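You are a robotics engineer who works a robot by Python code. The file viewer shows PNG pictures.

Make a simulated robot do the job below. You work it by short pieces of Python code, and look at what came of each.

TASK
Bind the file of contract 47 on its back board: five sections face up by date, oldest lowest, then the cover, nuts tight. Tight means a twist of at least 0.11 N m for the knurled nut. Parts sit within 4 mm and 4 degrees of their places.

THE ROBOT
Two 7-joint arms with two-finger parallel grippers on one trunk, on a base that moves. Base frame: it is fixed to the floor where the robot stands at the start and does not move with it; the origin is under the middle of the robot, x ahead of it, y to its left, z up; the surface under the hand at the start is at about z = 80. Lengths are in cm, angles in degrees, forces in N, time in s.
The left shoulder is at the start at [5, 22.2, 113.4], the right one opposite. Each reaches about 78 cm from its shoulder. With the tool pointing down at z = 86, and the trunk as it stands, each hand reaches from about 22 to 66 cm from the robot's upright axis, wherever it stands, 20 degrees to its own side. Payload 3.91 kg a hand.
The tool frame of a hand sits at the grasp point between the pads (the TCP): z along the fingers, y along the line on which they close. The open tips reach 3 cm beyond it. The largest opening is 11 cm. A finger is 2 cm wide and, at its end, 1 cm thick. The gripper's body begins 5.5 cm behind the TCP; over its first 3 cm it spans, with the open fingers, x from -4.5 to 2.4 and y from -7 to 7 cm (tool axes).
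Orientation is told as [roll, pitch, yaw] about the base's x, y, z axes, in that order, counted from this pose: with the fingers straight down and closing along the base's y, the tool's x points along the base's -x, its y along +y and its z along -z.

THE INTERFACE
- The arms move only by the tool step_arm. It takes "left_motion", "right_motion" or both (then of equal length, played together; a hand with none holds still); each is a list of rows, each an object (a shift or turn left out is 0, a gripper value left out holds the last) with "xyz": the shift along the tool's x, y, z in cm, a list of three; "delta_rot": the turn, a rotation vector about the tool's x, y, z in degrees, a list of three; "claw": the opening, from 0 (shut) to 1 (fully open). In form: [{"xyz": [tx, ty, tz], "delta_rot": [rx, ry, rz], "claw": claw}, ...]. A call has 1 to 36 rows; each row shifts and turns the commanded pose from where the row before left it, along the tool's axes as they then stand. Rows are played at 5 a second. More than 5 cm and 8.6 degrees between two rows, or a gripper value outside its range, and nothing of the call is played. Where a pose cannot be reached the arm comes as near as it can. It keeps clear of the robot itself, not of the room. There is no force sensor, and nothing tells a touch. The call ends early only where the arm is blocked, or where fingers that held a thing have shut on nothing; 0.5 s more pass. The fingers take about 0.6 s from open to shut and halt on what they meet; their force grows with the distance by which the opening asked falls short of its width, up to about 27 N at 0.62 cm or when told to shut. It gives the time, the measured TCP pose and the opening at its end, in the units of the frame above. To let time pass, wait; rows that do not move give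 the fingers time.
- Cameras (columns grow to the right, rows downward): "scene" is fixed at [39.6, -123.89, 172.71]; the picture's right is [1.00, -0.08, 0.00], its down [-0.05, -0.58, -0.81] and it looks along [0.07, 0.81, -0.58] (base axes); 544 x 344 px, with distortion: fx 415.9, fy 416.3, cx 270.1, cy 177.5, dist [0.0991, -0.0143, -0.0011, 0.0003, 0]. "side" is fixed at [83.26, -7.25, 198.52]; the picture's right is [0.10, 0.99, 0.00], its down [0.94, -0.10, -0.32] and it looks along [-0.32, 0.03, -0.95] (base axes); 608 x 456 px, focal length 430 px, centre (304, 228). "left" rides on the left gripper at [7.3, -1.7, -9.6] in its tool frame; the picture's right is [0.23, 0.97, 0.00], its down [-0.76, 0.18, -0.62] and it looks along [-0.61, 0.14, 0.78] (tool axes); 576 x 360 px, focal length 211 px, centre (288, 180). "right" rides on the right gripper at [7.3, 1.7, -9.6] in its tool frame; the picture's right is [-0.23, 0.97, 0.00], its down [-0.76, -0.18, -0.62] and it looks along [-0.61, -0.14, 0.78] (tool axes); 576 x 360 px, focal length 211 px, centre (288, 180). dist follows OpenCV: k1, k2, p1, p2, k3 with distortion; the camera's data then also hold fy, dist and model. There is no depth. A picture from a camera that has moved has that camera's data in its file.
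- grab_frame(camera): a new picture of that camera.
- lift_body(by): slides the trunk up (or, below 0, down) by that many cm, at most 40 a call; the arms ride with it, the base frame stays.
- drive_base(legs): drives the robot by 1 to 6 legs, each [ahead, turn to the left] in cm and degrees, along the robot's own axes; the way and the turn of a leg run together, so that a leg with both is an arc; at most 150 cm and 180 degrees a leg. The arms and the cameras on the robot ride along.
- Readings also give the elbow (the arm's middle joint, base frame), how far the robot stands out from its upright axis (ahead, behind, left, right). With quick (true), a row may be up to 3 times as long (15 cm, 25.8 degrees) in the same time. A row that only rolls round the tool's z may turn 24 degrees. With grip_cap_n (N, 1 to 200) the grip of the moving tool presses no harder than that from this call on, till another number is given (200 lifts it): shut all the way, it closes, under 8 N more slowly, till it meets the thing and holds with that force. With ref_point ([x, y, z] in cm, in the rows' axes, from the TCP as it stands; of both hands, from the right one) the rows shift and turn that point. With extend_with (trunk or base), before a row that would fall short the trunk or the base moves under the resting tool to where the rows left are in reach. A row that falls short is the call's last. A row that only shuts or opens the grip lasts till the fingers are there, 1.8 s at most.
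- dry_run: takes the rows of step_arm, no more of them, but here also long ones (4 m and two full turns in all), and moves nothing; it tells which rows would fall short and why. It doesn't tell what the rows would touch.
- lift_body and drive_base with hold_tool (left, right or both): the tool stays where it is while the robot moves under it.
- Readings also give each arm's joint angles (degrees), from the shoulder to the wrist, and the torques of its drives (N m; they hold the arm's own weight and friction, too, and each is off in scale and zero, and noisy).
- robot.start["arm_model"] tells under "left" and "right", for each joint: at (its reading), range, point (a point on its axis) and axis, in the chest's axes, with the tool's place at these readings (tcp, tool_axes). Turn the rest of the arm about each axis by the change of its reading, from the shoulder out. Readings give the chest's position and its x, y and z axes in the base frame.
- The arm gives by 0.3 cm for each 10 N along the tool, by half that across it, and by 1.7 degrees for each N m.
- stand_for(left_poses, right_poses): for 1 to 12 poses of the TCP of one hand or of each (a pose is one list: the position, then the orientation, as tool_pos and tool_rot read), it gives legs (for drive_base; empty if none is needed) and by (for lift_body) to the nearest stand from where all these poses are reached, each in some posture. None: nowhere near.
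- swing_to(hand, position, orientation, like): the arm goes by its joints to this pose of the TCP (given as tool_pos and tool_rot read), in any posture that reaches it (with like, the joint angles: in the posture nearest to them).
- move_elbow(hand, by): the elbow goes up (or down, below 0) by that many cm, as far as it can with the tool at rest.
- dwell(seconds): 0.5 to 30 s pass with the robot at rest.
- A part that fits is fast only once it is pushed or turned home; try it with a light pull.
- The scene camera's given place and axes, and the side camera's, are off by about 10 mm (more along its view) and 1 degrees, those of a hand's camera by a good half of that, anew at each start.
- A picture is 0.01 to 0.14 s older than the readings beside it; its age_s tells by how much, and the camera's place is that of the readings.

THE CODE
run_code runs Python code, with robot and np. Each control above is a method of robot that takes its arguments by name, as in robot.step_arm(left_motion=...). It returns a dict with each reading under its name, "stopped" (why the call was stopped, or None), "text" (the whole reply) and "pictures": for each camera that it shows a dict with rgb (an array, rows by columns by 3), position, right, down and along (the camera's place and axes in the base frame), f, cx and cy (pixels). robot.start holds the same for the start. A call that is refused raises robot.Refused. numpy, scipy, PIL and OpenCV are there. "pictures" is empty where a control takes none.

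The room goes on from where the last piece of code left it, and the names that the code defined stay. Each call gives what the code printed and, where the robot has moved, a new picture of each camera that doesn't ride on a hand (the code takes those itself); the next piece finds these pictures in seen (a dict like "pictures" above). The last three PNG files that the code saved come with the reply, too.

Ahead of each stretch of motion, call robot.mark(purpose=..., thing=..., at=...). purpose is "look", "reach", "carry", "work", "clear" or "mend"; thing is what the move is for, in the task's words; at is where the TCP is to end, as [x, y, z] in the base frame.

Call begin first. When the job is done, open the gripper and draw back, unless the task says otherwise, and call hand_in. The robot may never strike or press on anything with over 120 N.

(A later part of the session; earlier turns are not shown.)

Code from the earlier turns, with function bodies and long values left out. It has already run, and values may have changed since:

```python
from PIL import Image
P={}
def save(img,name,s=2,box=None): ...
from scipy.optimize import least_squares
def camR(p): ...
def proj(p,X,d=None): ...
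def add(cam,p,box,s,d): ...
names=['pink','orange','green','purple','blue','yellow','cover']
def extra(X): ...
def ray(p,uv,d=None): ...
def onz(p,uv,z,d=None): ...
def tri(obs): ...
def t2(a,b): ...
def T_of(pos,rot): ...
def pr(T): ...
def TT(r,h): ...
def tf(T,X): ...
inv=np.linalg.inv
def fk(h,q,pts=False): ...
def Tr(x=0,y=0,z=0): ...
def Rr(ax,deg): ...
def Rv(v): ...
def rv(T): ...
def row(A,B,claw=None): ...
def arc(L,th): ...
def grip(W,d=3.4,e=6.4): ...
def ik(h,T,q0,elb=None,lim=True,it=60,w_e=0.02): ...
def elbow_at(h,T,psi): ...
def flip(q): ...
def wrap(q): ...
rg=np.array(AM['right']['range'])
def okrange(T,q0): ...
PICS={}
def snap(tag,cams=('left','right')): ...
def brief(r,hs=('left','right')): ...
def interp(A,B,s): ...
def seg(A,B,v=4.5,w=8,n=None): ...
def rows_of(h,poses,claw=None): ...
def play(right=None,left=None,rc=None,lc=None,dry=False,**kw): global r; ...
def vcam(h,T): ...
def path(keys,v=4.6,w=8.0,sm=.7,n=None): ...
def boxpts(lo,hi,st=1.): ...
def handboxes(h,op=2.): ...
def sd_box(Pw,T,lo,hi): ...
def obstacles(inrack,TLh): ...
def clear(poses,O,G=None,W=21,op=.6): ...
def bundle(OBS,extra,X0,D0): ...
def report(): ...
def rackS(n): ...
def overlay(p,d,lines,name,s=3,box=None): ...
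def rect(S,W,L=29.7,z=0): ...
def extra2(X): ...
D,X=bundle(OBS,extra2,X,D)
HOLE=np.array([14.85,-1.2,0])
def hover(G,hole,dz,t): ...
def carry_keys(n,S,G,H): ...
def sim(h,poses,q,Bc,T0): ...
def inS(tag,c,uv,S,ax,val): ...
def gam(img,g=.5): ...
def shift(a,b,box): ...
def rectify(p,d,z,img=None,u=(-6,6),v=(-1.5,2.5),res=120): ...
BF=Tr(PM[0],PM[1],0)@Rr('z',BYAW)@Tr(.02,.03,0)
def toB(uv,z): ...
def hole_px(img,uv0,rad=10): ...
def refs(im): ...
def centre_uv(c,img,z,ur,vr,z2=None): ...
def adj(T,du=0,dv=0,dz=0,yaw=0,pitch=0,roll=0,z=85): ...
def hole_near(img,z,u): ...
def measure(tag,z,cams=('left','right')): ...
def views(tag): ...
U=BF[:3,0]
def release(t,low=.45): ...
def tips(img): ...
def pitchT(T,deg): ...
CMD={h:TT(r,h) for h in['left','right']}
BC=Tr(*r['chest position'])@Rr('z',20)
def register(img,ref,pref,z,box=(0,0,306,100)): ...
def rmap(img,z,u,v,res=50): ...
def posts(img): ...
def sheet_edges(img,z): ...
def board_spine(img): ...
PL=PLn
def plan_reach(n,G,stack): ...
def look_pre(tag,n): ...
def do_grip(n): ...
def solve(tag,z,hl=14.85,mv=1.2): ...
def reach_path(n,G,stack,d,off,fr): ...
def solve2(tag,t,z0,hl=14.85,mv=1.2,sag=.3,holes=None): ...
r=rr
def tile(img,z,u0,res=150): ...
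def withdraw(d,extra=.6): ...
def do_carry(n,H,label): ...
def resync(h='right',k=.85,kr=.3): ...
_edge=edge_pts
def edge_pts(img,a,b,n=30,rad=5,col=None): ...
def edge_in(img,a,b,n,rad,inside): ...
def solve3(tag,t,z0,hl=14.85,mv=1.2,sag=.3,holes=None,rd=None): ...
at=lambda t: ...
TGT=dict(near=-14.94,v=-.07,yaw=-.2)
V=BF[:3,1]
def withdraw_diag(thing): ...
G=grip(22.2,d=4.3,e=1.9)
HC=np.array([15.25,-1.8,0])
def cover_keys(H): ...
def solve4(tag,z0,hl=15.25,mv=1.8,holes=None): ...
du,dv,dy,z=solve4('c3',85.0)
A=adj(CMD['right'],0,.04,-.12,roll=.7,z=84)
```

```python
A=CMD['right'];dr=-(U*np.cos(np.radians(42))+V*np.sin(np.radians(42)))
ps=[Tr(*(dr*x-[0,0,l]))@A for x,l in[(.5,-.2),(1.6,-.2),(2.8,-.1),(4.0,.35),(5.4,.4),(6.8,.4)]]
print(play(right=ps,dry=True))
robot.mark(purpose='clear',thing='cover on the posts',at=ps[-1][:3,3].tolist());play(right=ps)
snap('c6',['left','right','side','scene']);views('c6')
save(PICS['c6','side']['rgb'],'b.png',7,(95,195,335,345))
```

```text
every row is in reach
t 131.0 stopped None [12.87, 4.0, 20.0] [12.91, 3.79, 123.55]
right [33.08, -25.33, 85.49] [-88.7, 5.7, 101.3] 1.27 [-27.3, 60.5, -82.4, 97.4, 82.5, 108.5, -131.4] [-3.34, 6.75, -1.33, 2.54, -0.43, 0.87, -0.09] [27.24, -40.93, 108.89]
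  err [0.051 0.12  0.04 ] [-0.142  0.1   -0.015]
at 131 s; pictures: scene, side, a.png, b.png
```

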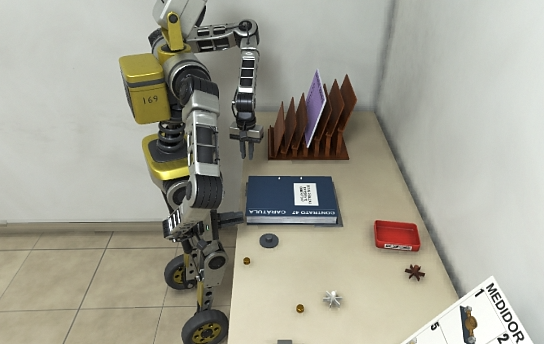

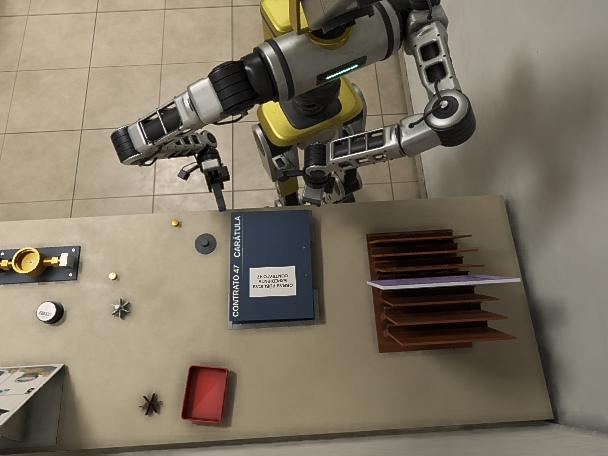

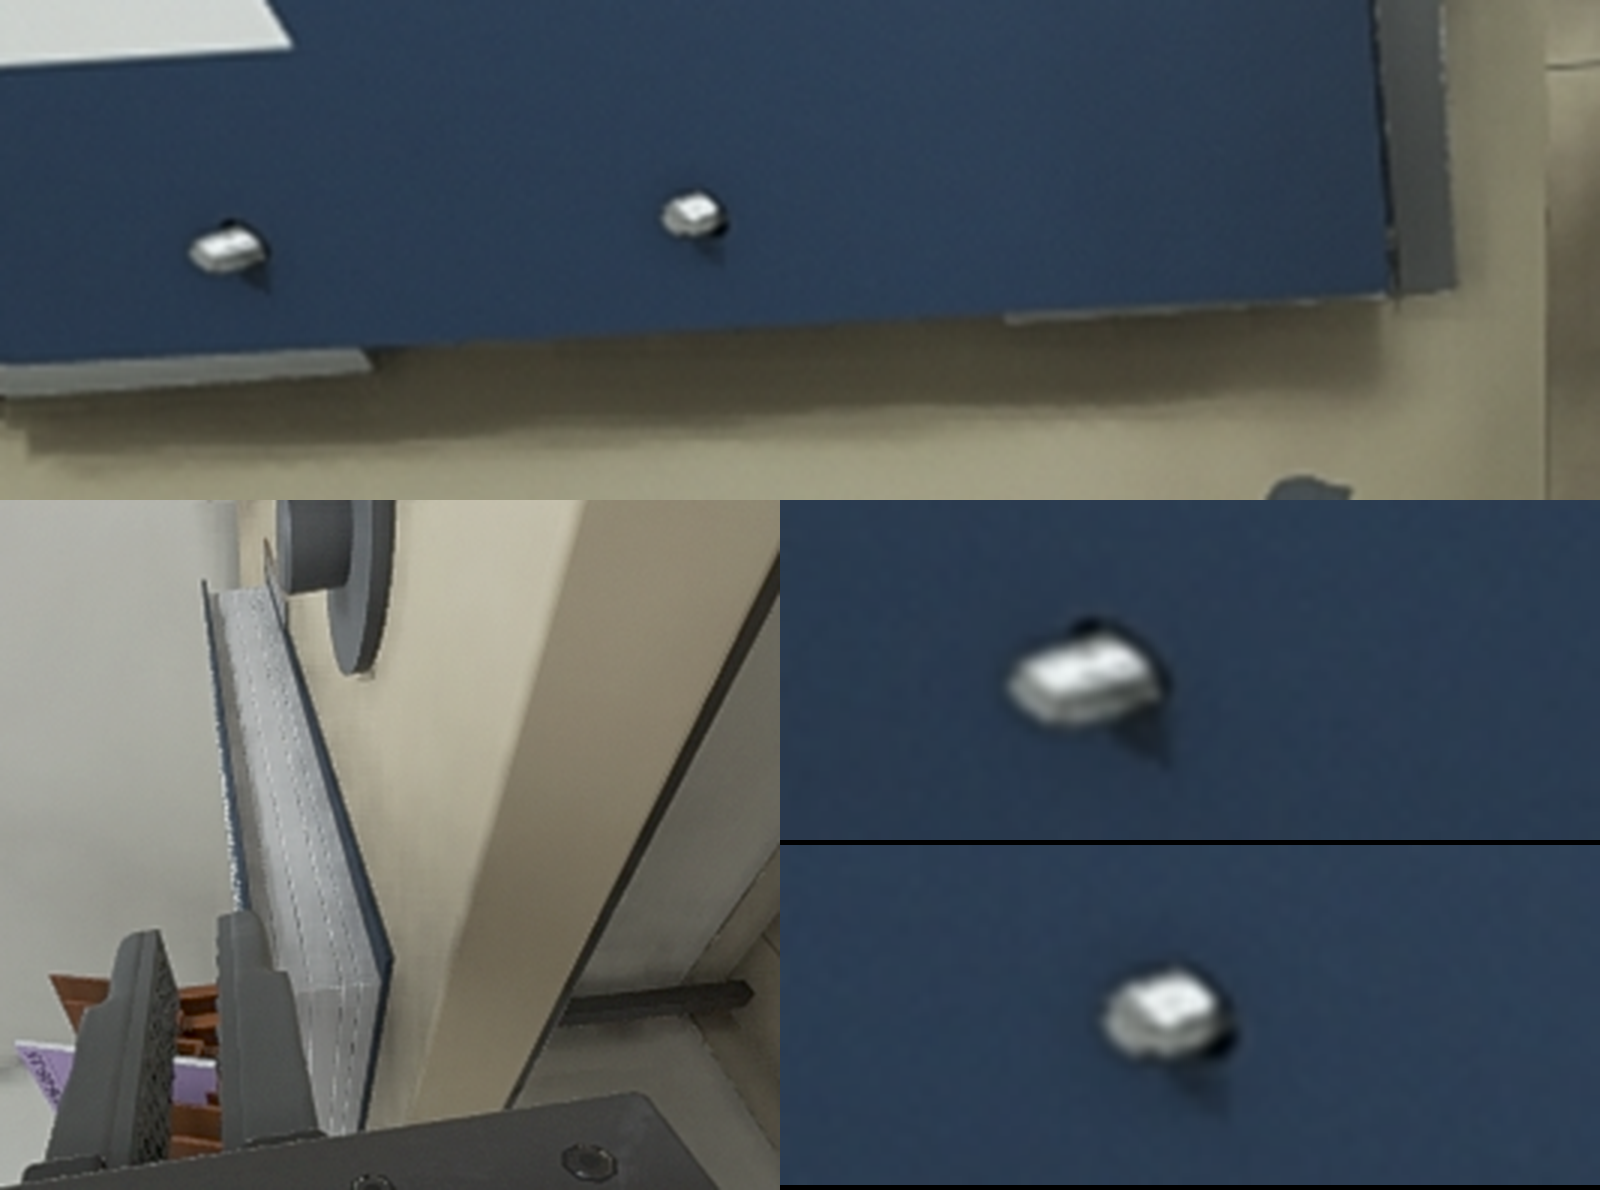

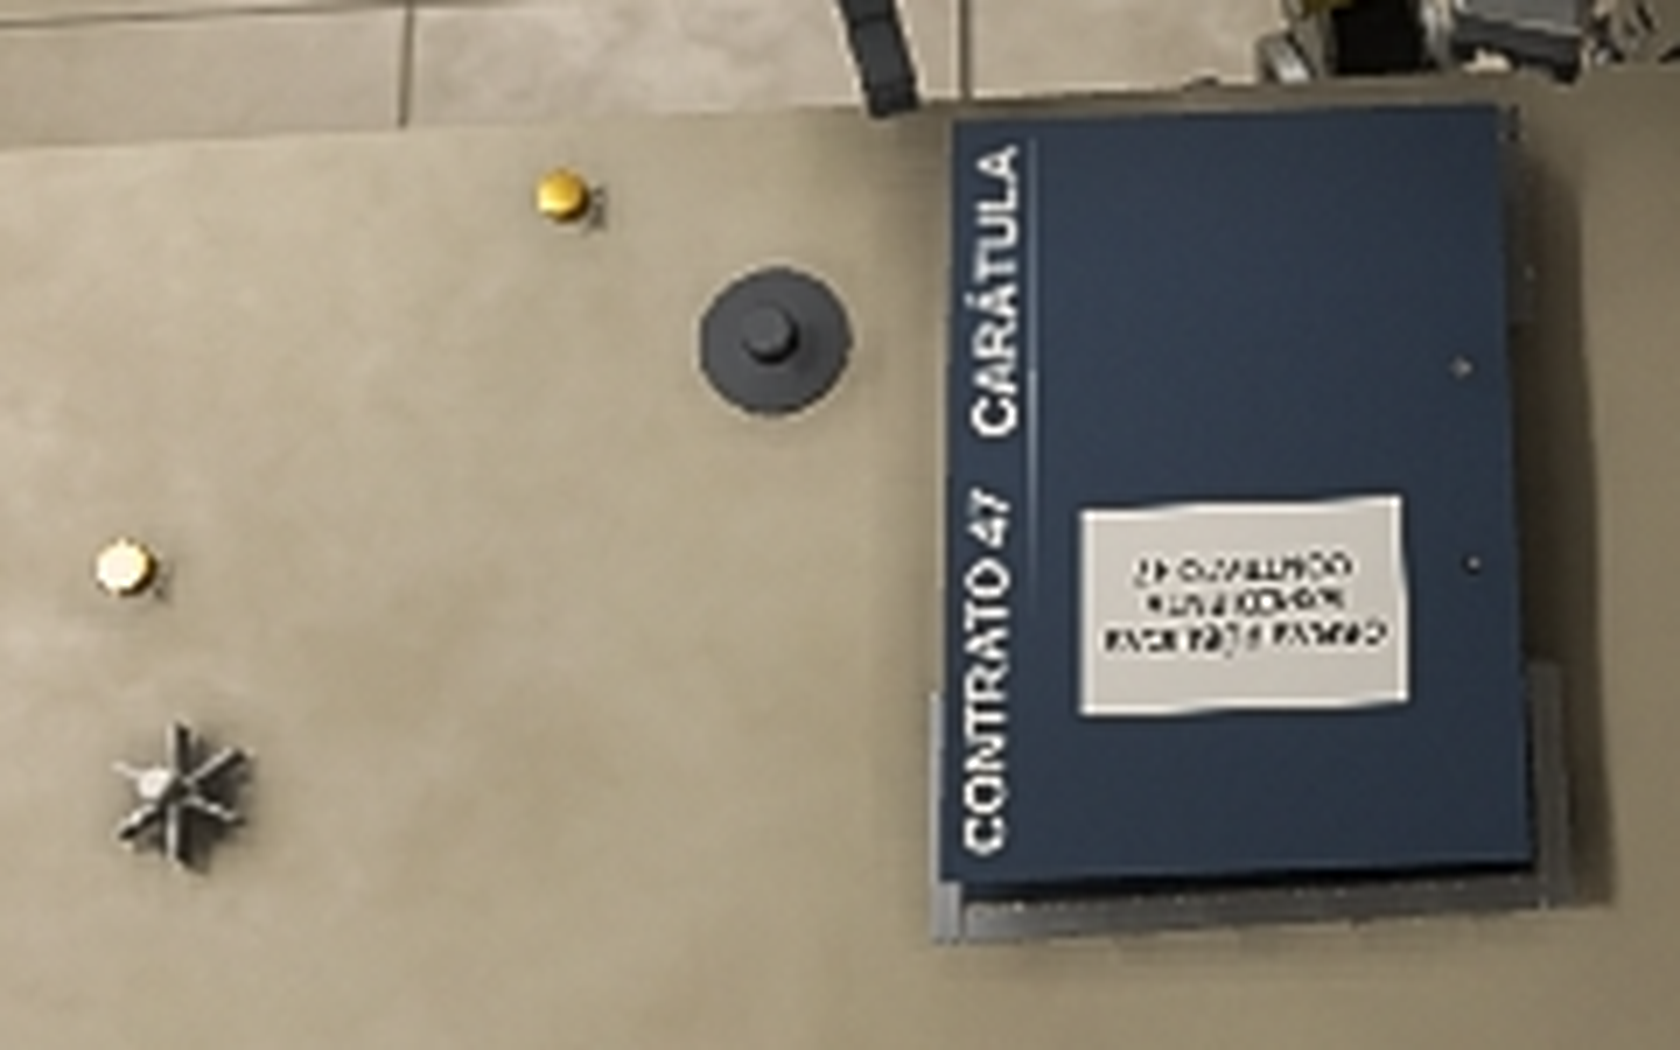

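```python
def rect_fit(c,img,z,ur,vr,which=(0,1,2,3),rad=2.2):
    p=P[c];o=[]
    for i,(a,b,k) in enumerate([((ur[0],-18),(ur[0],-6),0),((ur[1],-18),(ur[1],0),0),((-13,vr[0]),(4,vr[0]),1),((-6,vr[1]),(5,vr[1]),1)]):
        if i not in which: continue
        A,Bq=proj(p,tf(BF,[[*a,z],[*b,z]]),D[c]);e=tf(inv(BF),onz(p,_edge(img,A,Bq,40,rad),z,D[c]))
        f=np.polyfit(e[:,1-k],e[:,k],1);o+=[np.polyval(f,-9.3 if k==0 else 0),np.degrees(f[0])*(1 if k else -1)]
    return np.array(o)
print('board0',rect_fit('side',P['side']['rgb'],80.12,(-15.25,15.25),(-20.4,1.8)))
print('cover',rect_fit('side',PICS['c6','side']['rgb'],83.77,(-15.55,14.9),(-20.45,1.75)))
def flat(tag,z,hl,mv,cover=False):
    img=PICS[tag,'left']['rgb'];q=lambda u,v:proj(PL,tf(BF,[u,v,z]),D['left'])
    if cover: ne=_edge(img,q(-hl-.25,1.3),q(-hl-.25,1.8),8,2.5,(-1,-1,0));se=_edge(img,q(-13,mv+.15),q(5,mv-.15),40,4,(-1,-.3,1))
    else: ne=edge_in(img,q(-hl-.2,-.7),q(-hl-.2,.7),12,6,(150,30));se=edge_in(img,q(-13,mv),q(6,mv),40,4,(150,30))
    ne=toB(ne,z);se=toB(se,z);f=np.polyfit(se[:,0],se[:,1],1)
    for _ in range(3):
        e=np.abs(np.polyval(f,se[:,0])-se[:,1]);k=e<=np.percentile(e,75);f=np.polyfit(se[k,0],se[k,1],1)
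    u=np.median(ne[:,0])+hl;print(tag,'u',round(u,2),'v',round(f[1]-mv,2),'yaw',round(np.degrees(f[0]),2),'centre u',round(u+9.3*f[0],2))
for k,z in[('h0',80.72),('y6',81.22),('p10',82.12),('b7',82.92),('o6',83.52)]: flat(k,z,14.85,1.2)
flat('c6',83.77,15.25,1.8,True)
save(gam(PICS['c6','right']['rgb'],.7),'a.png',6,(270,10,400,210));save(gam(PICS['c2','right']['rgb'],.7),'b.png',6,(280,0,450,210))
pc=PICS['c2','right'];print(tf(inv(BF),onz(pc,[(220+604/3,451/3)],80.12,D['right'])),tf(inv(BF),onz(pc,[(220+580/3,491/3)],80.12,D['right'])))
```

```text
board0 [-15.297   0.13   15.259   0.161 -20.337   0.502   1.784   0.007]
cover [-15.661  -1.099  14.986  -0.927 -20.494  -1.087   1.729  -0.797]
h0 u -0.25 v -0.06 yaw -1.22 centre u -0.44
y6 u -0.23 v -0.05 yaw -1.3 centre u -0.45
p10 u -0.23 v -0.04 yaw -1.24 centre u -0.44
b7 u -0.24 v -0.07 yaw -1.3 centre u -0.45
o6 u -0.19 v -0.05 yaw -0.99 centre u -0.35
c6 u -0.41 v -0.09 yaw -1.03 centre u -0.57
[-15.67  -20.325  80.12 ] [-15.573 -19.26   80.12 ]
at 131 s; pictures: a.png, b.png
```

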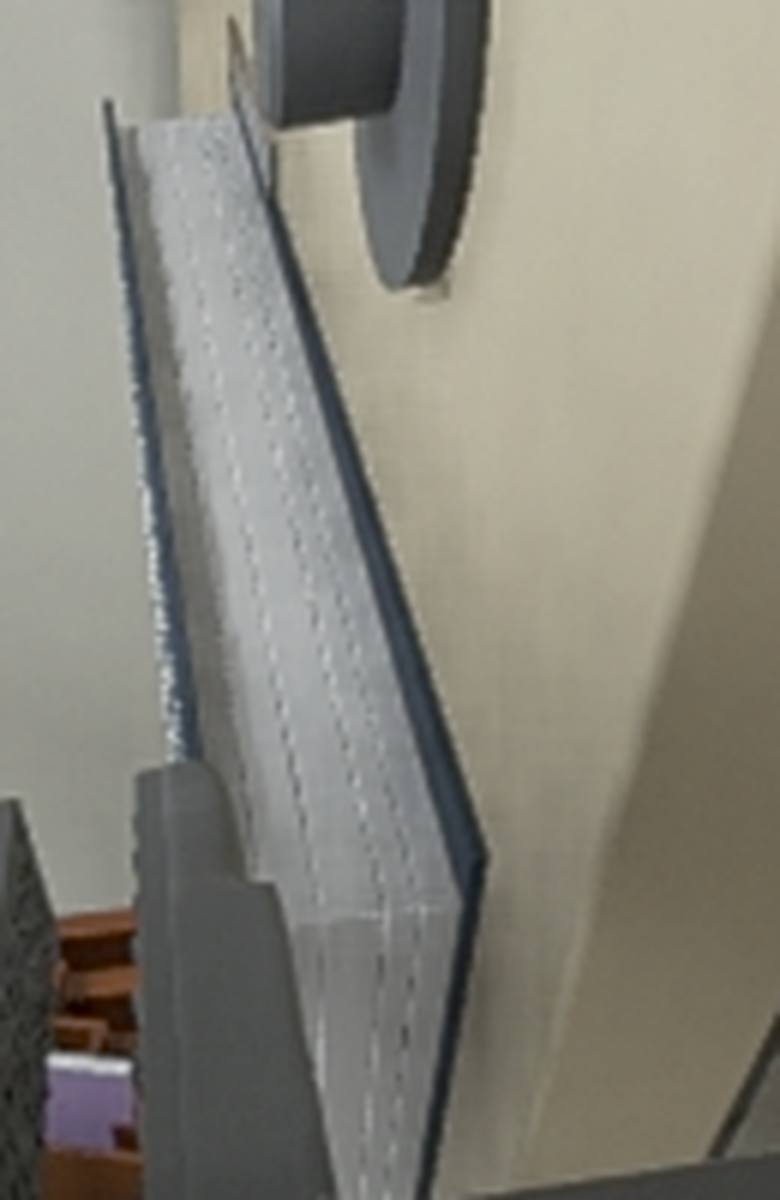

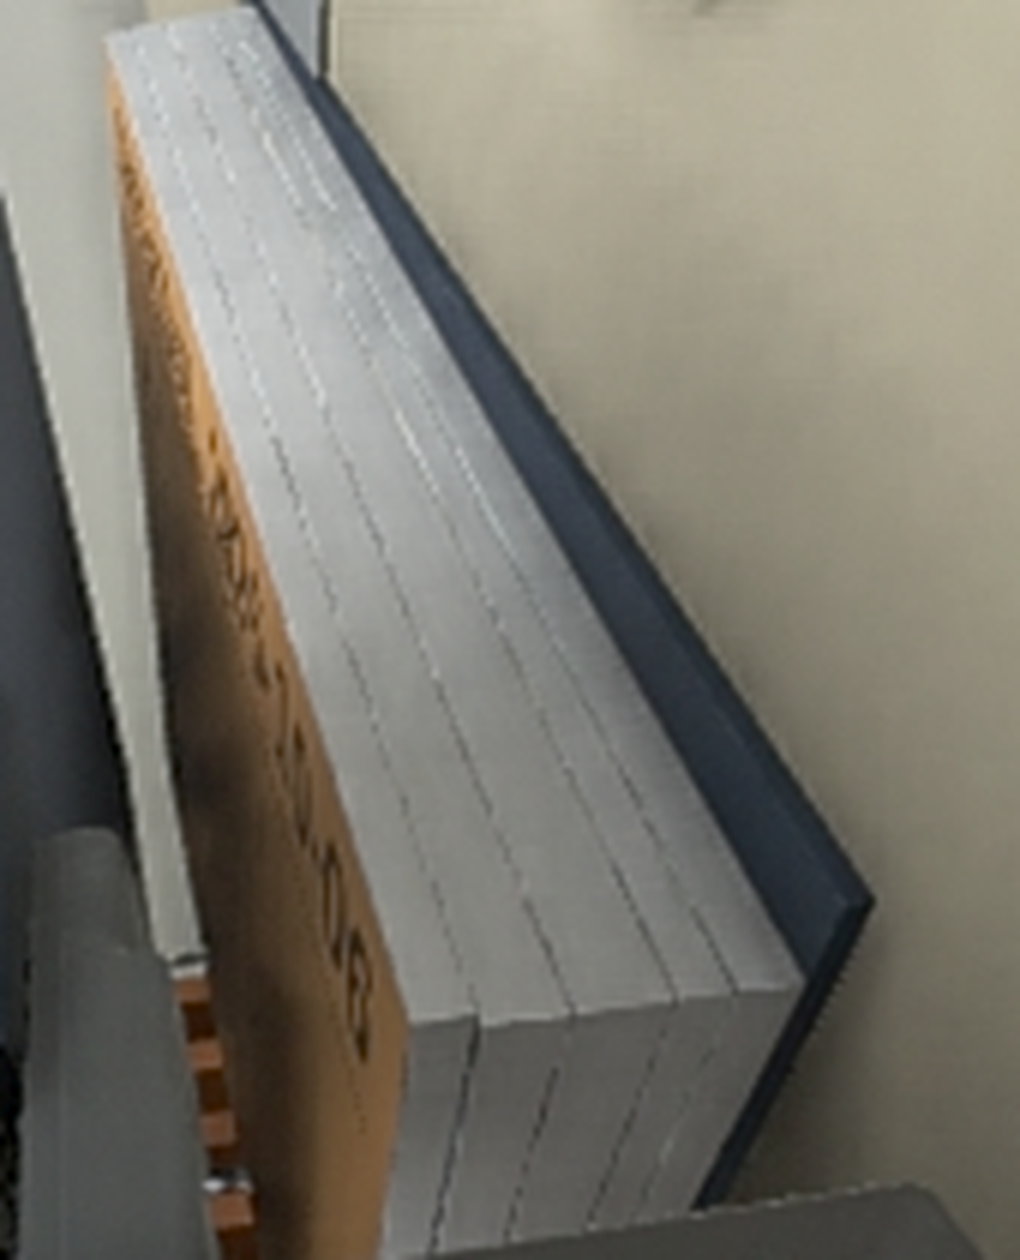

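```python
resync()
N1=np.array([36.66,-39.48]);N2=np.array([50.58,-57.09])
P1=tf(BF,[-4.12,-.07,0])[:2];P2=tf(BF,[3.88,-.08,0])[:2];print(P1,P2)
def down(xy,z,yaw): return T_of([xy[0],xy[1],z],[0,0,yaw])
A=CMD['right']
def push_pose(u,v,z,al=12):
    T=BF@Tr(u,v,z)@Rr('z',al)@T_of([0,0,0],[0,90,180]);return T@Tr(0,0,-3)
PU=push_pose(-15.5,-17.5,81.35)
for nm,k0,yaws in[('rolled',[PU],(150,180,-140)),('plain',[],(45,90,130))]:
  for ya in yaws:
    pp=path([A]+k0+[Tr(0,0,4)@interp((k0 or [A])[0],down(N1,88,ya),.5),down(N1,88,ya),down(N1,83,ya)])
    qs,e,el=sim('right',pp,r['right_joint angles'],BC,A);print(nm,ya,len(pp),qs[-1].round(),e.max().round(1),qs[:,1].max().round(),el[-1].round())
    for yb in(ya,ya+60):
        p3=path([pp[-1],down(N1,90,ya),down(P1,90,yb),down(P1,87,yb)]);q3,e,el=sim('right',p3,qs[-1],BC,pp[-1]);print('    post',yb,q3[-1].round(),e.max().round(1),el[-1].round())
    p4=path([p3[-1],down(P1,90,yb),down(N2,90,ya),down(N2,83,ya)]);q4,e,el=sim('right',p4,q3[-1],BC,p3[-1]);print('    nut2',q4[-1].round(),e.max().round(1),q4[:,1].max().round())
```

```text
[49.432 -3.391] [57.419 -3.862]
rolled 150 24 [ -59.   23.   47.  116. -129.   79.   24.] 37.1 60.0 [  9. -35. 109.]
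    post 150 [   5.   27.  -25.  121. -151.  112.   87.] 0.2 [ 34. -26.  97.]
    post 210 [  10.   35.  -33.  121. -144.  107.   35.] 0.0 [ 36. -28.  99.]
    nut2 [ -30.   55.   40.   57. -118.   78.   -1.] 0.0 55.0
rolled 180 24 [ -57.   22.   48.  116. -130.   82.   -7.] 8.2 60.0 [  9. -34. 108.]
    post 180 [   5.   27.  -25.  121. -151.  112.   57.] 0.2 [ 34. -26.  97.]
    post 240 [   9.   33.  -31.  121. -145.  108.    3.] 0.0 [ 36. -28.  99.]
    nut2 [ -28.   54.   42.   57. -121.   79.  -32.] 0.0 54.0
rolled -140 24 [ -62.   26.   45.  116. -127.   77.  -43.] 5.8 60.0 [  9. -36. 110.]
    post -140 [   5.   27.  -25.  121. -151.  112.   17.] 0.0 [ 34. -26.  97.]
    post -80 [  12.   36.  -35.  121. -142.  106.  -33.] 0.0 [ 37. -29. 100.]
    nut2 [ -33.   57.   38.   57. -114.   76.  -70.] 0.0 60.0
plain 45 15 [-36. 112. -60. 116. 141.  11. -66.] 0.0 120.0 [ 41. -40. 131.]
    post 45 [-65. 147.   2. 125. 164.  12. -11.] 12.8 [ 53. -22. 132.]
    post 105 [-65. 147.   2. 125. 164.  12. -70.] 12.9 [ 53. -22. 132.]
    nut2 [-26.  93. -44.  57. 148. -40. -88.] 12.0 147.0
plain 90 14 [-44. 114. -54. 116. 131.  14. -98.] 0.0 121.0 [ 42. -39. 130.]
    post 90 [-65. 147.   2. 125. 164.  12. -56.] 12.8 [ 53. -22. 132.]
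    post 150 [ -65.  147.    2.  125.  164.   12. -115.] 12.9 [ 53. -22. 132.]
    nut2 [ -26.   93.  -44.   57.  148.  -40. -133.] 12.0 147.0
plain 130 14 [ -50.  115.  -51.  116.  125.   16. -130.] 0.0 122.0 [ 44. -38. 130.]
    post 130 [-65. 147.   2. 125. 164.  12. -96.] 12.8 [ 53. -22. 132.]
    post 190 [ -65.  147.    2.  124.  164.   12. -155.] 12.9 [ 53. -22. 132.]
    nut2 [  -6.   92.  -62.   57.  145.  -41. -171.] 12.0 147.0
at 131 s; pictures: none, as the robot has not moved
```

```python
import time
t0=time.time()
def simq(keys,q):
    T0=keys[0];mx=0;mg=99;j2=0
    for T in keys[1:]:
        for Uu in seg(T0,T,2,4):
            q,e,p=ik('right',inv(BC)@Uu,q,it=3);mx=max(mx,e);mg=min(mg,(q-rg[:,0]).min(),(rg[:,1]-q).min());j2=max(j2,q[1])
        T0=T
    return q,round(mg),round(j2),tf(BC,p[3]).round()
def steep(u,v,z,op,pt=60):
    T=BF@Tr(u,v,z)@Rr('y',pt-90)@T_of([0,0,0],[0,0,90]);return T@Tr(0,-op/2,-3)
q0=np.array(r['right_joint angles'])
for nm,K in[('rolled',PU),('steep',steep(-15.5,-17.5,80.5,9.5))]:
    qa,mg,j2,el=simq([A,K],q0);print(nm,qa.round(),mg,j2,el)
    for N,nn in((N1,1),(N2,2)):
        for ya in((130,180,-130) if nm=='rolled' else (0,45,90,150)):
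            qb,mg,j2,el=simq([K,Tr(-1,-4,4)@K,down(N,88,ya),down(N,83,ya)],qa)
            qc,mg2,j22,el2=simq([down(N,83,ya),down(N,88,ya),down(P2,89,ya),down(P2,87,ya)],qb)
            print('  ',nn,ya,qb.round(),mg,j2,'->',qc.round(),mg2,el2)
print(time.time()-t0)
```

```text
rolled [ -40.   45.  -55.   91.   72.   92. -172.] 0 60 [ 20. -39. 106.]
   1 130 [ -54.   19.   49.  116.   48.  -84. -139.] 0 46 -> [  14.   21.  -17.  106.   26. -112.  -87.] 0 [ 37. -22.  97.]
   1 180 [ -66.   30.   46.  118. -123.   70.    1.] 0 46 -> [  17.   28.  -24.  106. -146.  108.   50.] 0 [ 39. -25.  99.]
   1 -130 [ -62.   26.   45.  116. -127.   76.  -53.] 0 46 -> [  17.   28.  -24.  106. -146.  108.   -0.] 0 [ 39. -24.  99.]
   2 130 [ -43.   64.   30.   57.   82.  -67. -157.] 0 64 -> [-66. 147.  26. 107.  93. -34. -45.] 0 [ 53. -22. 132.]
   2 180 [-50.  70.  25.  57. -86.  60. -27.] 0 70 -> [-66. 147.  26. 107. -87.  34.  86.] 0 [ 53. -22. 132.]
   2 -130 [-50.  69.  25.  57. -87.  61. -77.] 0 69 -> [-66. 147.  26. 107. -87.  34.  36.] 0 [ 53. -22. 132.]
steep [ -11.   84.  -70.  142.  160.   71. -151.] 2 84 [ 35. -43. 118.]
   1 0 [-23. 109. -68. 116. 164.   9. -48.] 0 120 -> [-66. 147.   2. 109. 160.  -5.  40.] 0 [ 53. -22. 132.]
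   1 45 [-23. 109. -68. 116. 164.   9. -93.] 0 119 -> [-66. 147.   2. 109. 160.  -5.  -5.] 0 [ 53. -22. 132.]
   1 90 [ -28.  110.  -64.  116.  154.    9. -125.] 0 119 -> [-66. 147.   2. 109. 160.  -5. -50.] 0 [ 53. -22. 132.]
   1 150 [ -42.  113.  -56.  116.  133.   13. -161.] 0 121 -> [ -66.  147.    2.  109.  160.   -5. -110.] 0 [ 53. -22. 132.]
   2 0 [-25.  93. -44.  57. 148. -40. -42.] 0 119 -> [-66. 147.   2. 109. 159.  -5.  40.] 0 [ 53. -22. 132.]
   2 45 [-19.  92. -51.  57. 147. -40. -87.] 0 118 -> [-66. 147.   2. 109. 159.  -5.  -5.] 0 [ 53. -22. 132.]
   2 90 [  18.   92.  -84.   57.  143.  -41. -130.] 0 118 -> [ 30.  43. -47. 106.  51. -95. -25.] 17 [ 44. -29. 105.]
   2 150 [  62.   92. -125.   57.  139.  -42. -172.] 0 118 -> [ 69.  52. -97. 106.  70. -71. -72.] 0 [ 50. -30. 116.]
0.6840314865112305
at 131 s; pictures: none, as the robot has not moved
```

```python
def pp_(u,v,z): return push_pose(u,v,z,12)@Rr('z',8)
print(pp_(-15.5,-17.5,81.4)[:3,:3],A[:3,:3])
K=pp_(-17.2,-18.2,82.4)
ps=path([CMD['right'],K,pp_(-16.6,-17.7,81.42)])+[pp_(u,-17.7,81.42) for u in(-16.1,-15.7,-15.4,-15.2)]
t=play(right=ps,dry=True);print(len(ps),t)
O=obstacles([],CMD['left']);O['cover']=[(BF,[-15.9,-20.7,83.5],[15.3,1.8,83.8])];O['board']=[(BF,[-15.5,-20.5,79],[15.3,1.8,80.12])];O['table']=[(BF,[-18.6,-90,75],[40,50,79.72])]
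c=clear(ps,O,op=0.2);print(c)
if t.startswith('every') and c['cover'][0]>.5:
    robot.mark(purpose='work',thing='stack of sections, to square it on the back board',at=ps[-1][:3,3].tolist())
    play(right=ps,rc=[0]*len(ps))
    snap('s1',['left','right','side']);flat('s1',83.77,15.25,1.8,True);print(rect_fit('side',PICS['s1','side']['rgb'],83.77,(-15.45,15.0),(-20.45,1.75),(1,2,3)));print(tips(PICS['s1','left']['rgb'])-tips(PICS['c6','left']['rgb']))
    views('s1')
```

```text
[[ 0.021  0.15   0.988]
 [-0.138 -0.979  0.151]
 [ 0.99  -0.139 -0.   ]] [[ 0.195 -0.002  0.981]
 [-0.976 -0.1    0.194]
 [ 0.098 -0.995 -0.021]]
15 every row is in reach
{'table': (0.5, 11), 'posts': (19.6, 14), 'left': (19.6, 6), 'cover': (0.7, 6), 'board': (0.2, 12)}
t 134.5 stopped None [12.86, 4.0, 20.0] [12.85, 3.92, 123.66]
right [33.91, -20.85, 81.31] [-89.7, 81.7, 99.0] 0.01 [-59.7, -1.6, 10.2, 90.1, 5.5, 58.7, -166.7] [-4.76, 0.74, 2.4, 4.59, 0.27, 0.51, -0.02] [1.88, -23.34, 107.0]
  err [-0.48  -0.042 -0.11 ] [0.29  0.088 0.003]
s1 u -0.21 v -0.12 yaw -1.05 centre u -0.38
[ 14.996  -0.877 -20.494  -1.089   1.725  -0.747]
[ 0.03  -0.047 -0.007 -0.026]
at 135 s; pictures: scene, side, a.png
```

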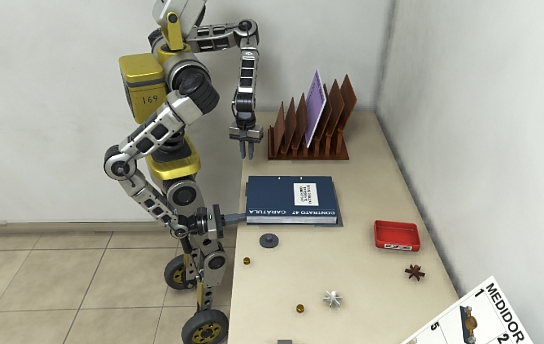

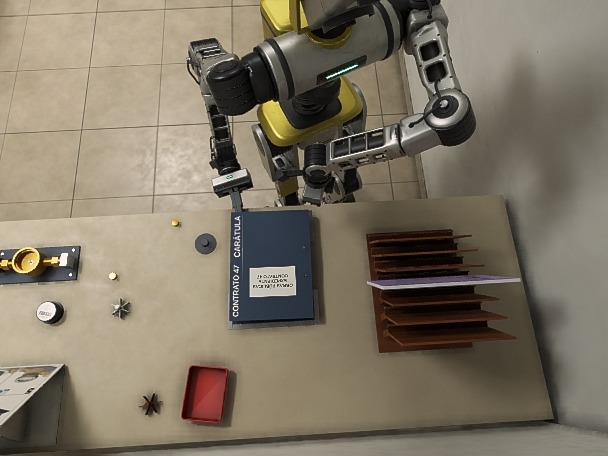

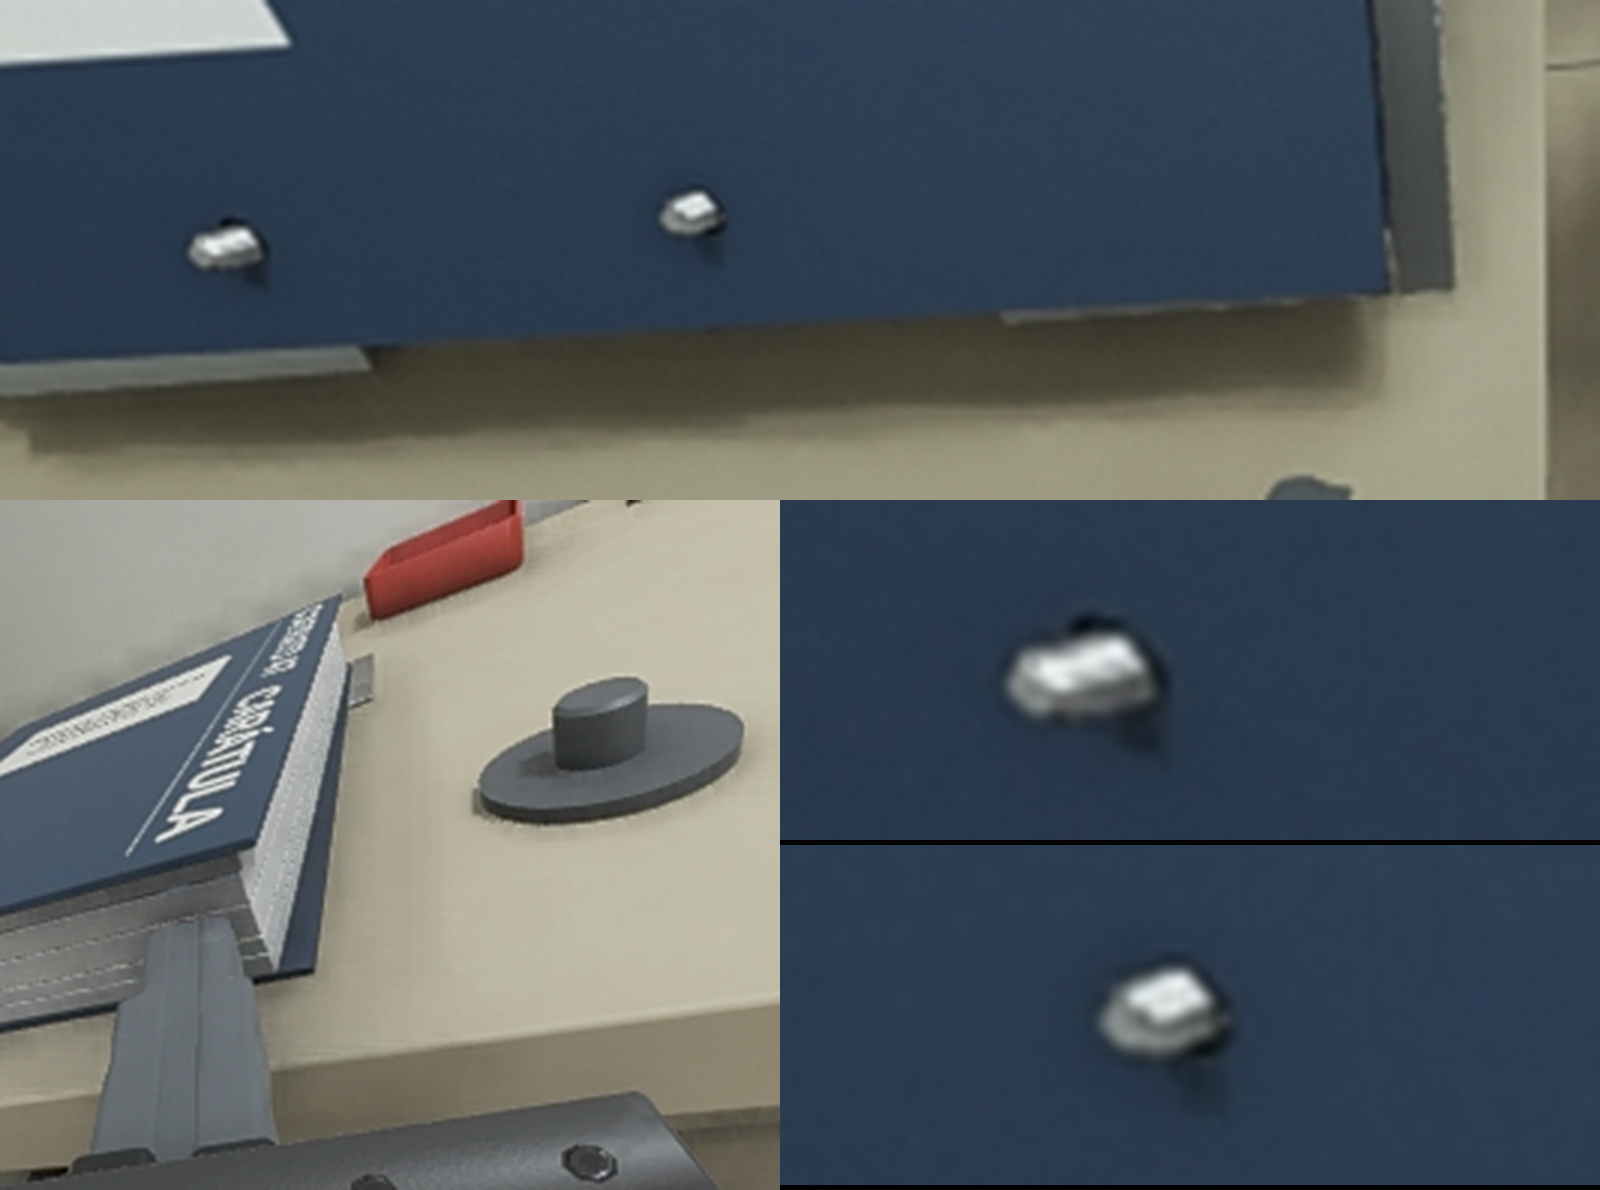

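```python
play(right=seg(CMD['right'],Tr(*(U*.52+[0,0,.08]))@CMD['right'],n=3))
snap('s2',['left','right','side']);flat('s2',83.77,15.25,1.8,True);print(rect_fit('side',PICS['s2','side']['rgb'],83.77,(-15.45,15.1),(-20.45,1.75),(1,2,3)));print(tips(PICS['s2','left']['rgb'])-tips(PICS['c6','left']['rgb']))
Image.fromarray(np.hstack([gam(PICS[k,'right']['rgb'][90:200,215:345],.7) for k in('s1','s2')])).resize((1560,660),Image.LANCZOS).save('a.png')
```

```text
t 135.4 stopped None [12.87, 4.0, 20.0] [12.87, 3.9, 123.71]
right [34.54, -20.93, 81.36] [-88.0, 81.9, 100.5] 0.01 [-58.7, -4.8, 14.0, 90.6, 0.1, 57.5, -162.5] [-3.5, 0.51, 1.44, 4.91, 0.02, 1.14, -0.04] [1.43, -21.91, 106.26]
  err [-0.37  -0.092 -0.14 ] [ 0.052  0.293 -0.18 ]
s2 u -0.22 v -0.07 yaw -0.32 centre u -0.27
[ 15.362  -0.213 -20.477  -0.27    1.776  -0.2  ]
[ 0.134 -0.015  0.028  0.028]
at 135 s; pictures: scene, side, a.png
```

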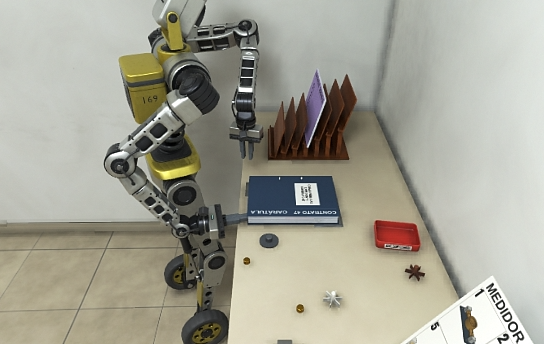

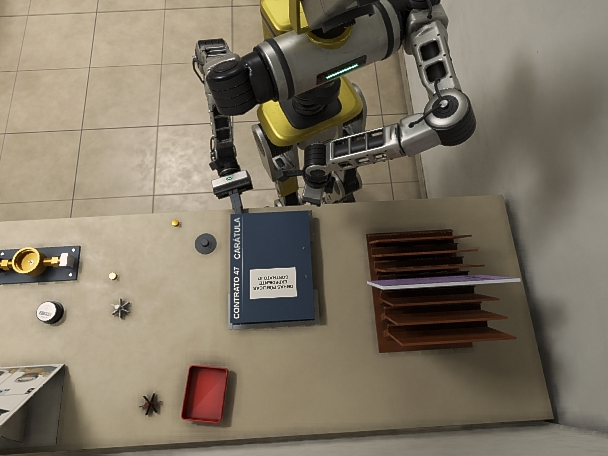

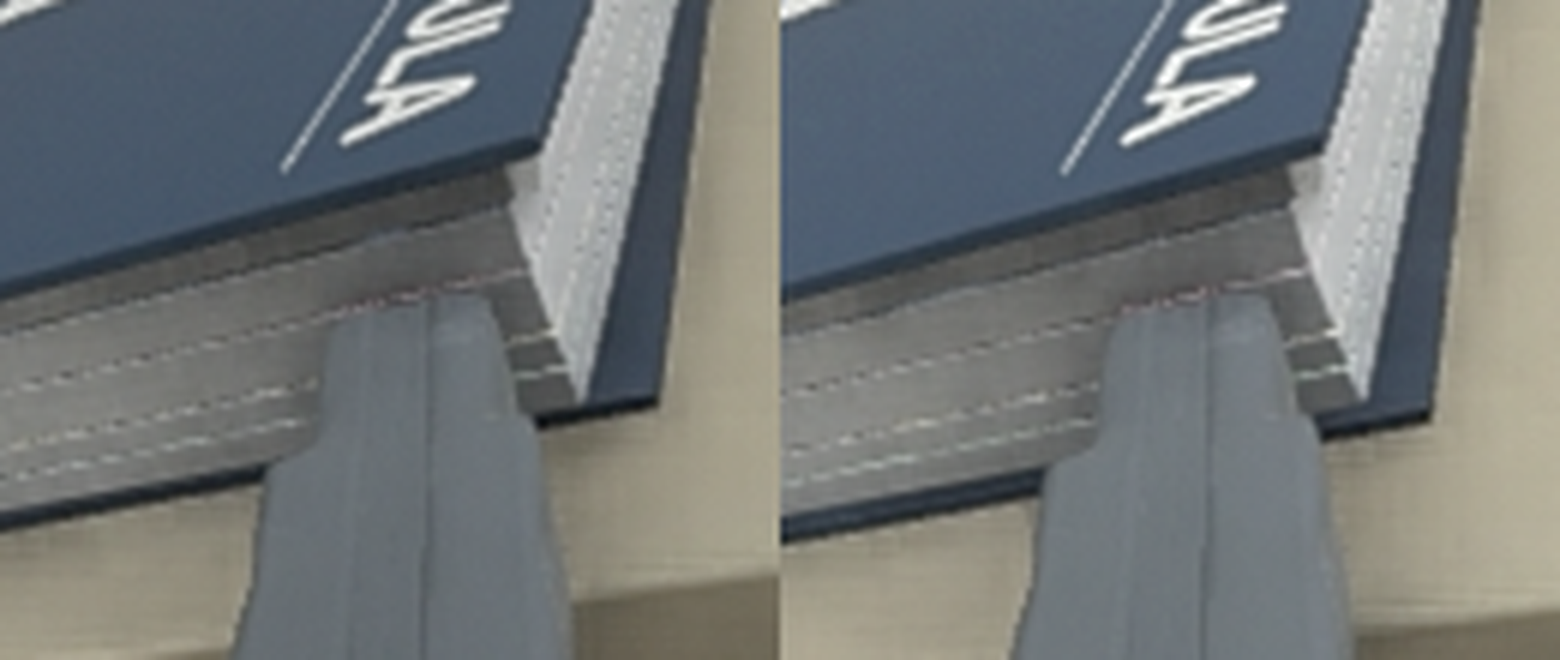

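```python
im=PICS['s2','left']['rgb'];print(tips(im)-tips(PL['rgb']),refs(im)-refs(PL['rgb']))
Image.fromarray(np.vstack([np.hstack([tile(PICS[k,'left']['rgb'],84.2,u) for u in(-4,4)]) for k in('c6','s2')])).save('a.png')
resync(k=.6);A=CMD['right'];q0=np.array(r['right_joint angles'])
TL2=Tr(34,4,94)@Rr('y',-18)@T_of([0,0,0],[0,0,70])
print(proj(vcam('left',TL2),[[*P1,84],[*P2,84],[*P1,86],[*P2,86]],D['left']),play(left=path([CMD['left'],TL2]),dry=True))
O=obstacles(['purple'],TL2);O['div']=[(rackS(n)[0],[2.5,-13.7,-.95],[27.3,2,-.3]) for n in names]
for Pq in(P1,P2): print(clear([down(Pq,87,y) for y in range(0,361,20)],O,op=2))
for ya in(130,160,180,200):
    keys=[A,Tr(-2.5,-1,.8)@A,Tr(-3,0,3)@interp(A,down(N1,87,ya),.5),down(N1,87.5,ya),down(N1,85,ya)]
    pp=path(keys);qs,e,el=sim('right',pp,q0,BC,A)
    k2=[down(N1,83,ya),down(N1,89.5,ya),down(P2,89.5,ya),down(P2,87,ya)];p3=path(k2);q3,e3,el3=sim('right',p3,qs[-1],BC,pp[-1])
    print(ya,len(pp),qs[-1].round(),e.max().round(1),q3[-1].round(),e3.max().round(1),el3[-1].round(),el3[:,2].min(),play(right=pp+k2,dry=True))
for Pq in(P1,P2):
  for psi in(-60,-40,-20,0):
    Tc=inv(BC)@down(Pq,87,200);q,e,p=ik('right',Tc,[30,40,-40,106,50,-95,-150],elbow_at('right',Tc,psi)[0],lim=False);print(psi,q.round(),tf(BC,p[3]).round())
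```

```text
[0.109 0.032 0.015 0.065] [ 0.013  0.029 -0.037 -0.118 -0.073]
[[146.633  26.567]
 [ 86.305  31.264]
 [127.902  28.955]
 [ 65.308  33.725]] every row is in reach
{'purple': (10.0, 12), 'table': (4.1, 0), 'posts': (0.5, 15), 'left': (2.7, 0), 'div': (7.9, 14)}
{'purple': (6.3, 13), 'table': (4.1, 0), 'posts': (0.5, 16), 'left': (10.2, 0), 'div': (7.8, 14)}
130 14 [ -48.   14.   55.  119. -136.   94.   35.] 4.1 [  15.   23.  -19.  106. -152.  111.   95.] 0.2 [ 37. -23.  97.] 97.33702305894495 right hand would fall short: row 4, 5, 6, 7, 8, 9, 10 (row 4: joint 1, 2 at its end (1 is at the shoulder); short by 0.8 cm and 4.0 degrees; another posture of the arm reaches the last pose; with extend_with the robot looks for a place from which the rows are in reach)
160 13 [ -54.   19.   52.  119. -131.   88.   10.] 4.4 [  15.   23.  -19.  106. -152.  111.   65.] 0.2 [ 37. -23.  97.] 97.33766477416515 right hand would fall short: row 5 (row 5: joint 1, 2 at its end (1 is at the shoulder); short by 1.7 cm and 8.0 degrees; another posture of the arm reaches the last pose; with extend_with the robot looks for a place from which the rows are in reach)
180 13 [ -58.   22.   51.  119. -129.   84.   -7.] 4.4 [  15.   23.  -19.  106. -151.  111.   46.] 0.0 [ 37. -23.  97.] 97.40025328602604 every row is in reach
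200 13 [ -61.   24.   49.  119. -127.   81.  -24.] 4.2 [  16.   26.  -22.  106. -148.  109.   29.] 0.0 [ 38. -24.  98.] 98.14586158636615 every row is in reach
-60 [   3.   22.  -21.  121.   24. -114. -148.] [ 32. -24.  96.]
-40 [  13.   37.  -36.  121.   39. -105. -132.] [ 38. -29. 100.]
-20 [  30.   49.  -59.  121.   50.  -92. -120.] [ 43. -32. 106.]
0 [  57.   54.  -90.  121.   59.  -78. -109.] [ 48. -31. 113.]
-60 [  15.   23.  -19.  106.   29. -111. -155.] [ 37. -23.  97.]
-40 [  23.   37.  -36.  106.   44. -101. -141.] [ 42. -28. 102.]
-20 [  39.   48.  -59.  106.   57.  -89. -131.] [ 46. -30. 108.]
0 [  63.   52.  -90.  106.   67.  -74. -123.] [ 49. -30. 115.]
at 135 s; pictures: scene, side, a.png
```

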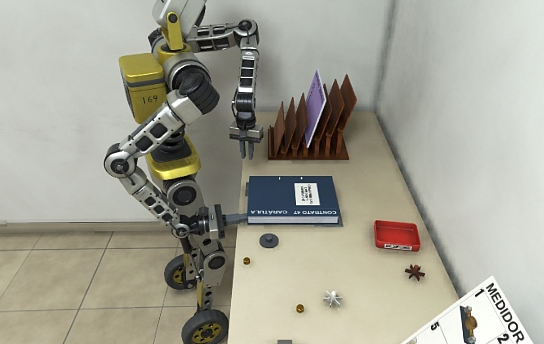

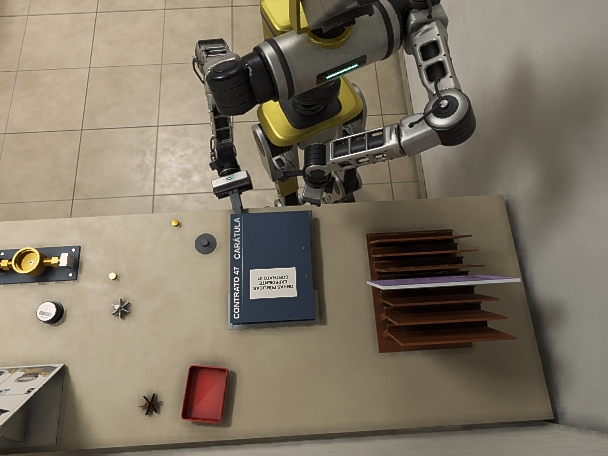

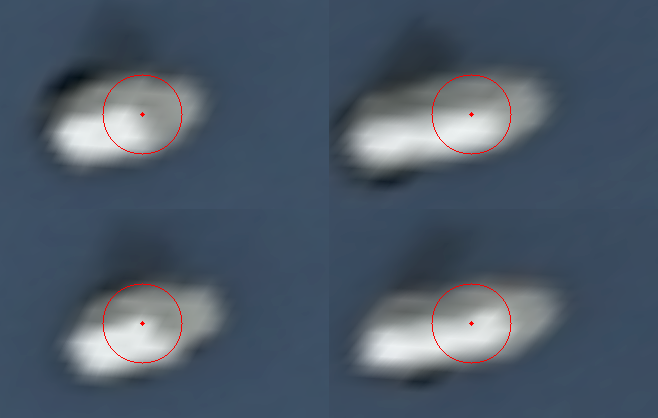

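```python
P1=tf(BF,[-4.02,-.04,0])[:2];P2=tf(BF,[3.97,-.04,0])[:2]
O=obstacles([],CMD['left']);O['stack']=[(BF,[-15.5,-20.6,79],[15.4,1.8,83.8])];O['table']=[(BF,[-18.6,-90,75],[40,50,79.72])]
O['disc']=[(Tr(43.9,-31.2,80),[-3.3,-3.3,0],[3.3,3.3,1.8])];O['star']=[(Tr(60,-54.5,80),[-3.2,-3.2,0],[3.2,3.2,4])];O['n1']=[(Tr(*N1,80),[-1.1,-1.1,0],[1.1,1.1,1])]
for ya in(30,60,90,120,150):
  for sh in(.4,.55):
    K1=Tr(-2.2,-1.5,.8)@A;E=down(N2,88,ya);M=interp(K1,E,sh-.15);M[:3,3]=interp(K1,E,sh)[:3,3]+[0,0,2.5]
    pp=path([A,K1,M,E,down(N2,85.5,ya)],sm=.4);qs,e,el=sim('right',pp,q0,BC,A)
    k2=[down(N2,83,ya),down(N2,87,ya),down(N2*.6+P2*.4,89.5,ya),down(P2,89.5,ya),down(P2,87,ya)];p3=path(k2);q3,e3,el3=sim('right',p3,qs[-1],BC,pp[-1])
    print(ya,sh,len(pp),qs[-1].round(),e.max().round(1),q3[-1].round(),e3.max().round(1),el3[-1].round(),play(right=pp+k2,dry=True)[:90])
print(clear(pp[2:],O,op=2))
```

```text
30 0.4 22 [   4.   39.   72.   61.    7. -100.  -85.] 0.0 [  15.  -23.   20.  106.  -28. -111.  -36.] 4.4 [30. -2. 97.] every row is in reach
30 0.55 22 [   4.   39.   72.   61.    8. -100.  -84.] 0.0 [  14.   22.  -18.  106.   26. -112.   14.] 3.0 [ 37. -22.  97.] every row is in reach
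60 0.4 20 [-23.  49.  52.  61.  47. -89. -95.] 0.6 [  14.   22.  -18.  106.   26. -112.  -16.] 0.2 [ 37. -22.  97.] every row is in reach
60 0.55 20 [-22.  49.  52.  61.  47. -89. -95.] 0.3 [  14.   22.  -18.  106.   26. -112.  -16.] 0.2 [ 37. -22.  97.] every row is in reach
90 0.4 17 [ -46.   62.   39.   61.   78.  -72. -116.] 3.6 [  25.   39.  -38.  106.   46. -100.  -30.] 0.0 [ 42. -28. 102.] right hand would fall short: row 7 (row 7: joint 1 at its end (1 is at the shoulder); shor
90 0.55 17 [ -45.   62.   40.   61.   76.  -73. -116.] 3.9 [  24.   38.  -37.  106.   45. -100.  -30.] 0.0 [ 42. -28. 102.] right hand would fall short: row 7 (row 7: joint 1 at its end (1 is at the shoulder); shor
120 0.4 16 [ -49.   64.   38.   61.   82.  -70. -145.] 16.1 [-66. 147.  26. 107.  94. -33. -35.] 5.5 [ 53. -22. 132.] every row is in reach
120 0.55 15 [ -50.   64.   38.   61.   82.  -70. -145.] 21.7 [-66. 147.  26. 107.  94. -33. -35.] 5.5 [ 53. -22. 132.] every row is in reach
150 0.4 15 [-53.  66.  37.  61. -94.  67.   5.] 5.4 [-66. 147.  26. 107. -86.  33. 115.] 5.5 [ 53. -22. 132.] every row is in reach
150 0.55 14 [-53.  67.  37.  61. -93.  67.   5.] 6.0 [-66. 147.  26. 107. -86.  33. 115.] 5.5 [ 53. -22. 132.] every row is in reach
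{'table': (2.8, 11), 'posts': (26.5, 0), 'left': (21.5, 0), 'stack': (4.7, 0), 'disc': (1.2, 0), 'star': (4.2, 11), 'n1': (3.8, 1)}
at 135 s; pictures: scene, side
```

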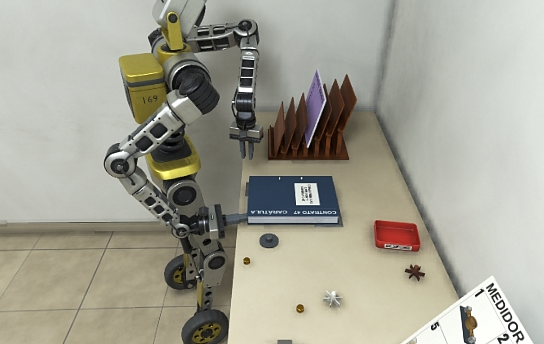

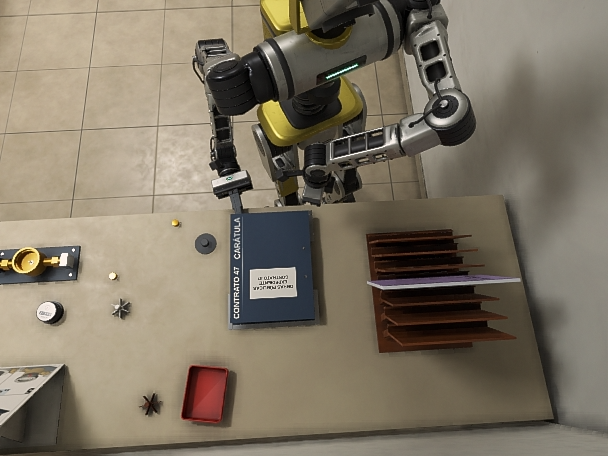

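```python
import inspect
snap('n0',('side','scene','left','right'))
save(PICS['n0','side']['rgb'],'a.png',2)
save(PICS['n0','scene']['rgb'],'b.png',2)
print(rg)
print(O.keys())
print(P1,P2,N1,N2)
```

```text
[[ -66.  170.]
 [ -23.  147.]
 [-147.  147.]
 [   2.  144.]
 [-164.  164.]
 [-115.  115.]
 [-172.  172.]]
dict_keys(['table', 'posts', 'left', 'stack', 'disc', 'star', 'n1'])
[49.534 -3.367] [57.511 -3.827] [ 36.66 -39.48] [ 50.58 -57.09]
at 135 s; pictures: a.png, b.png
```

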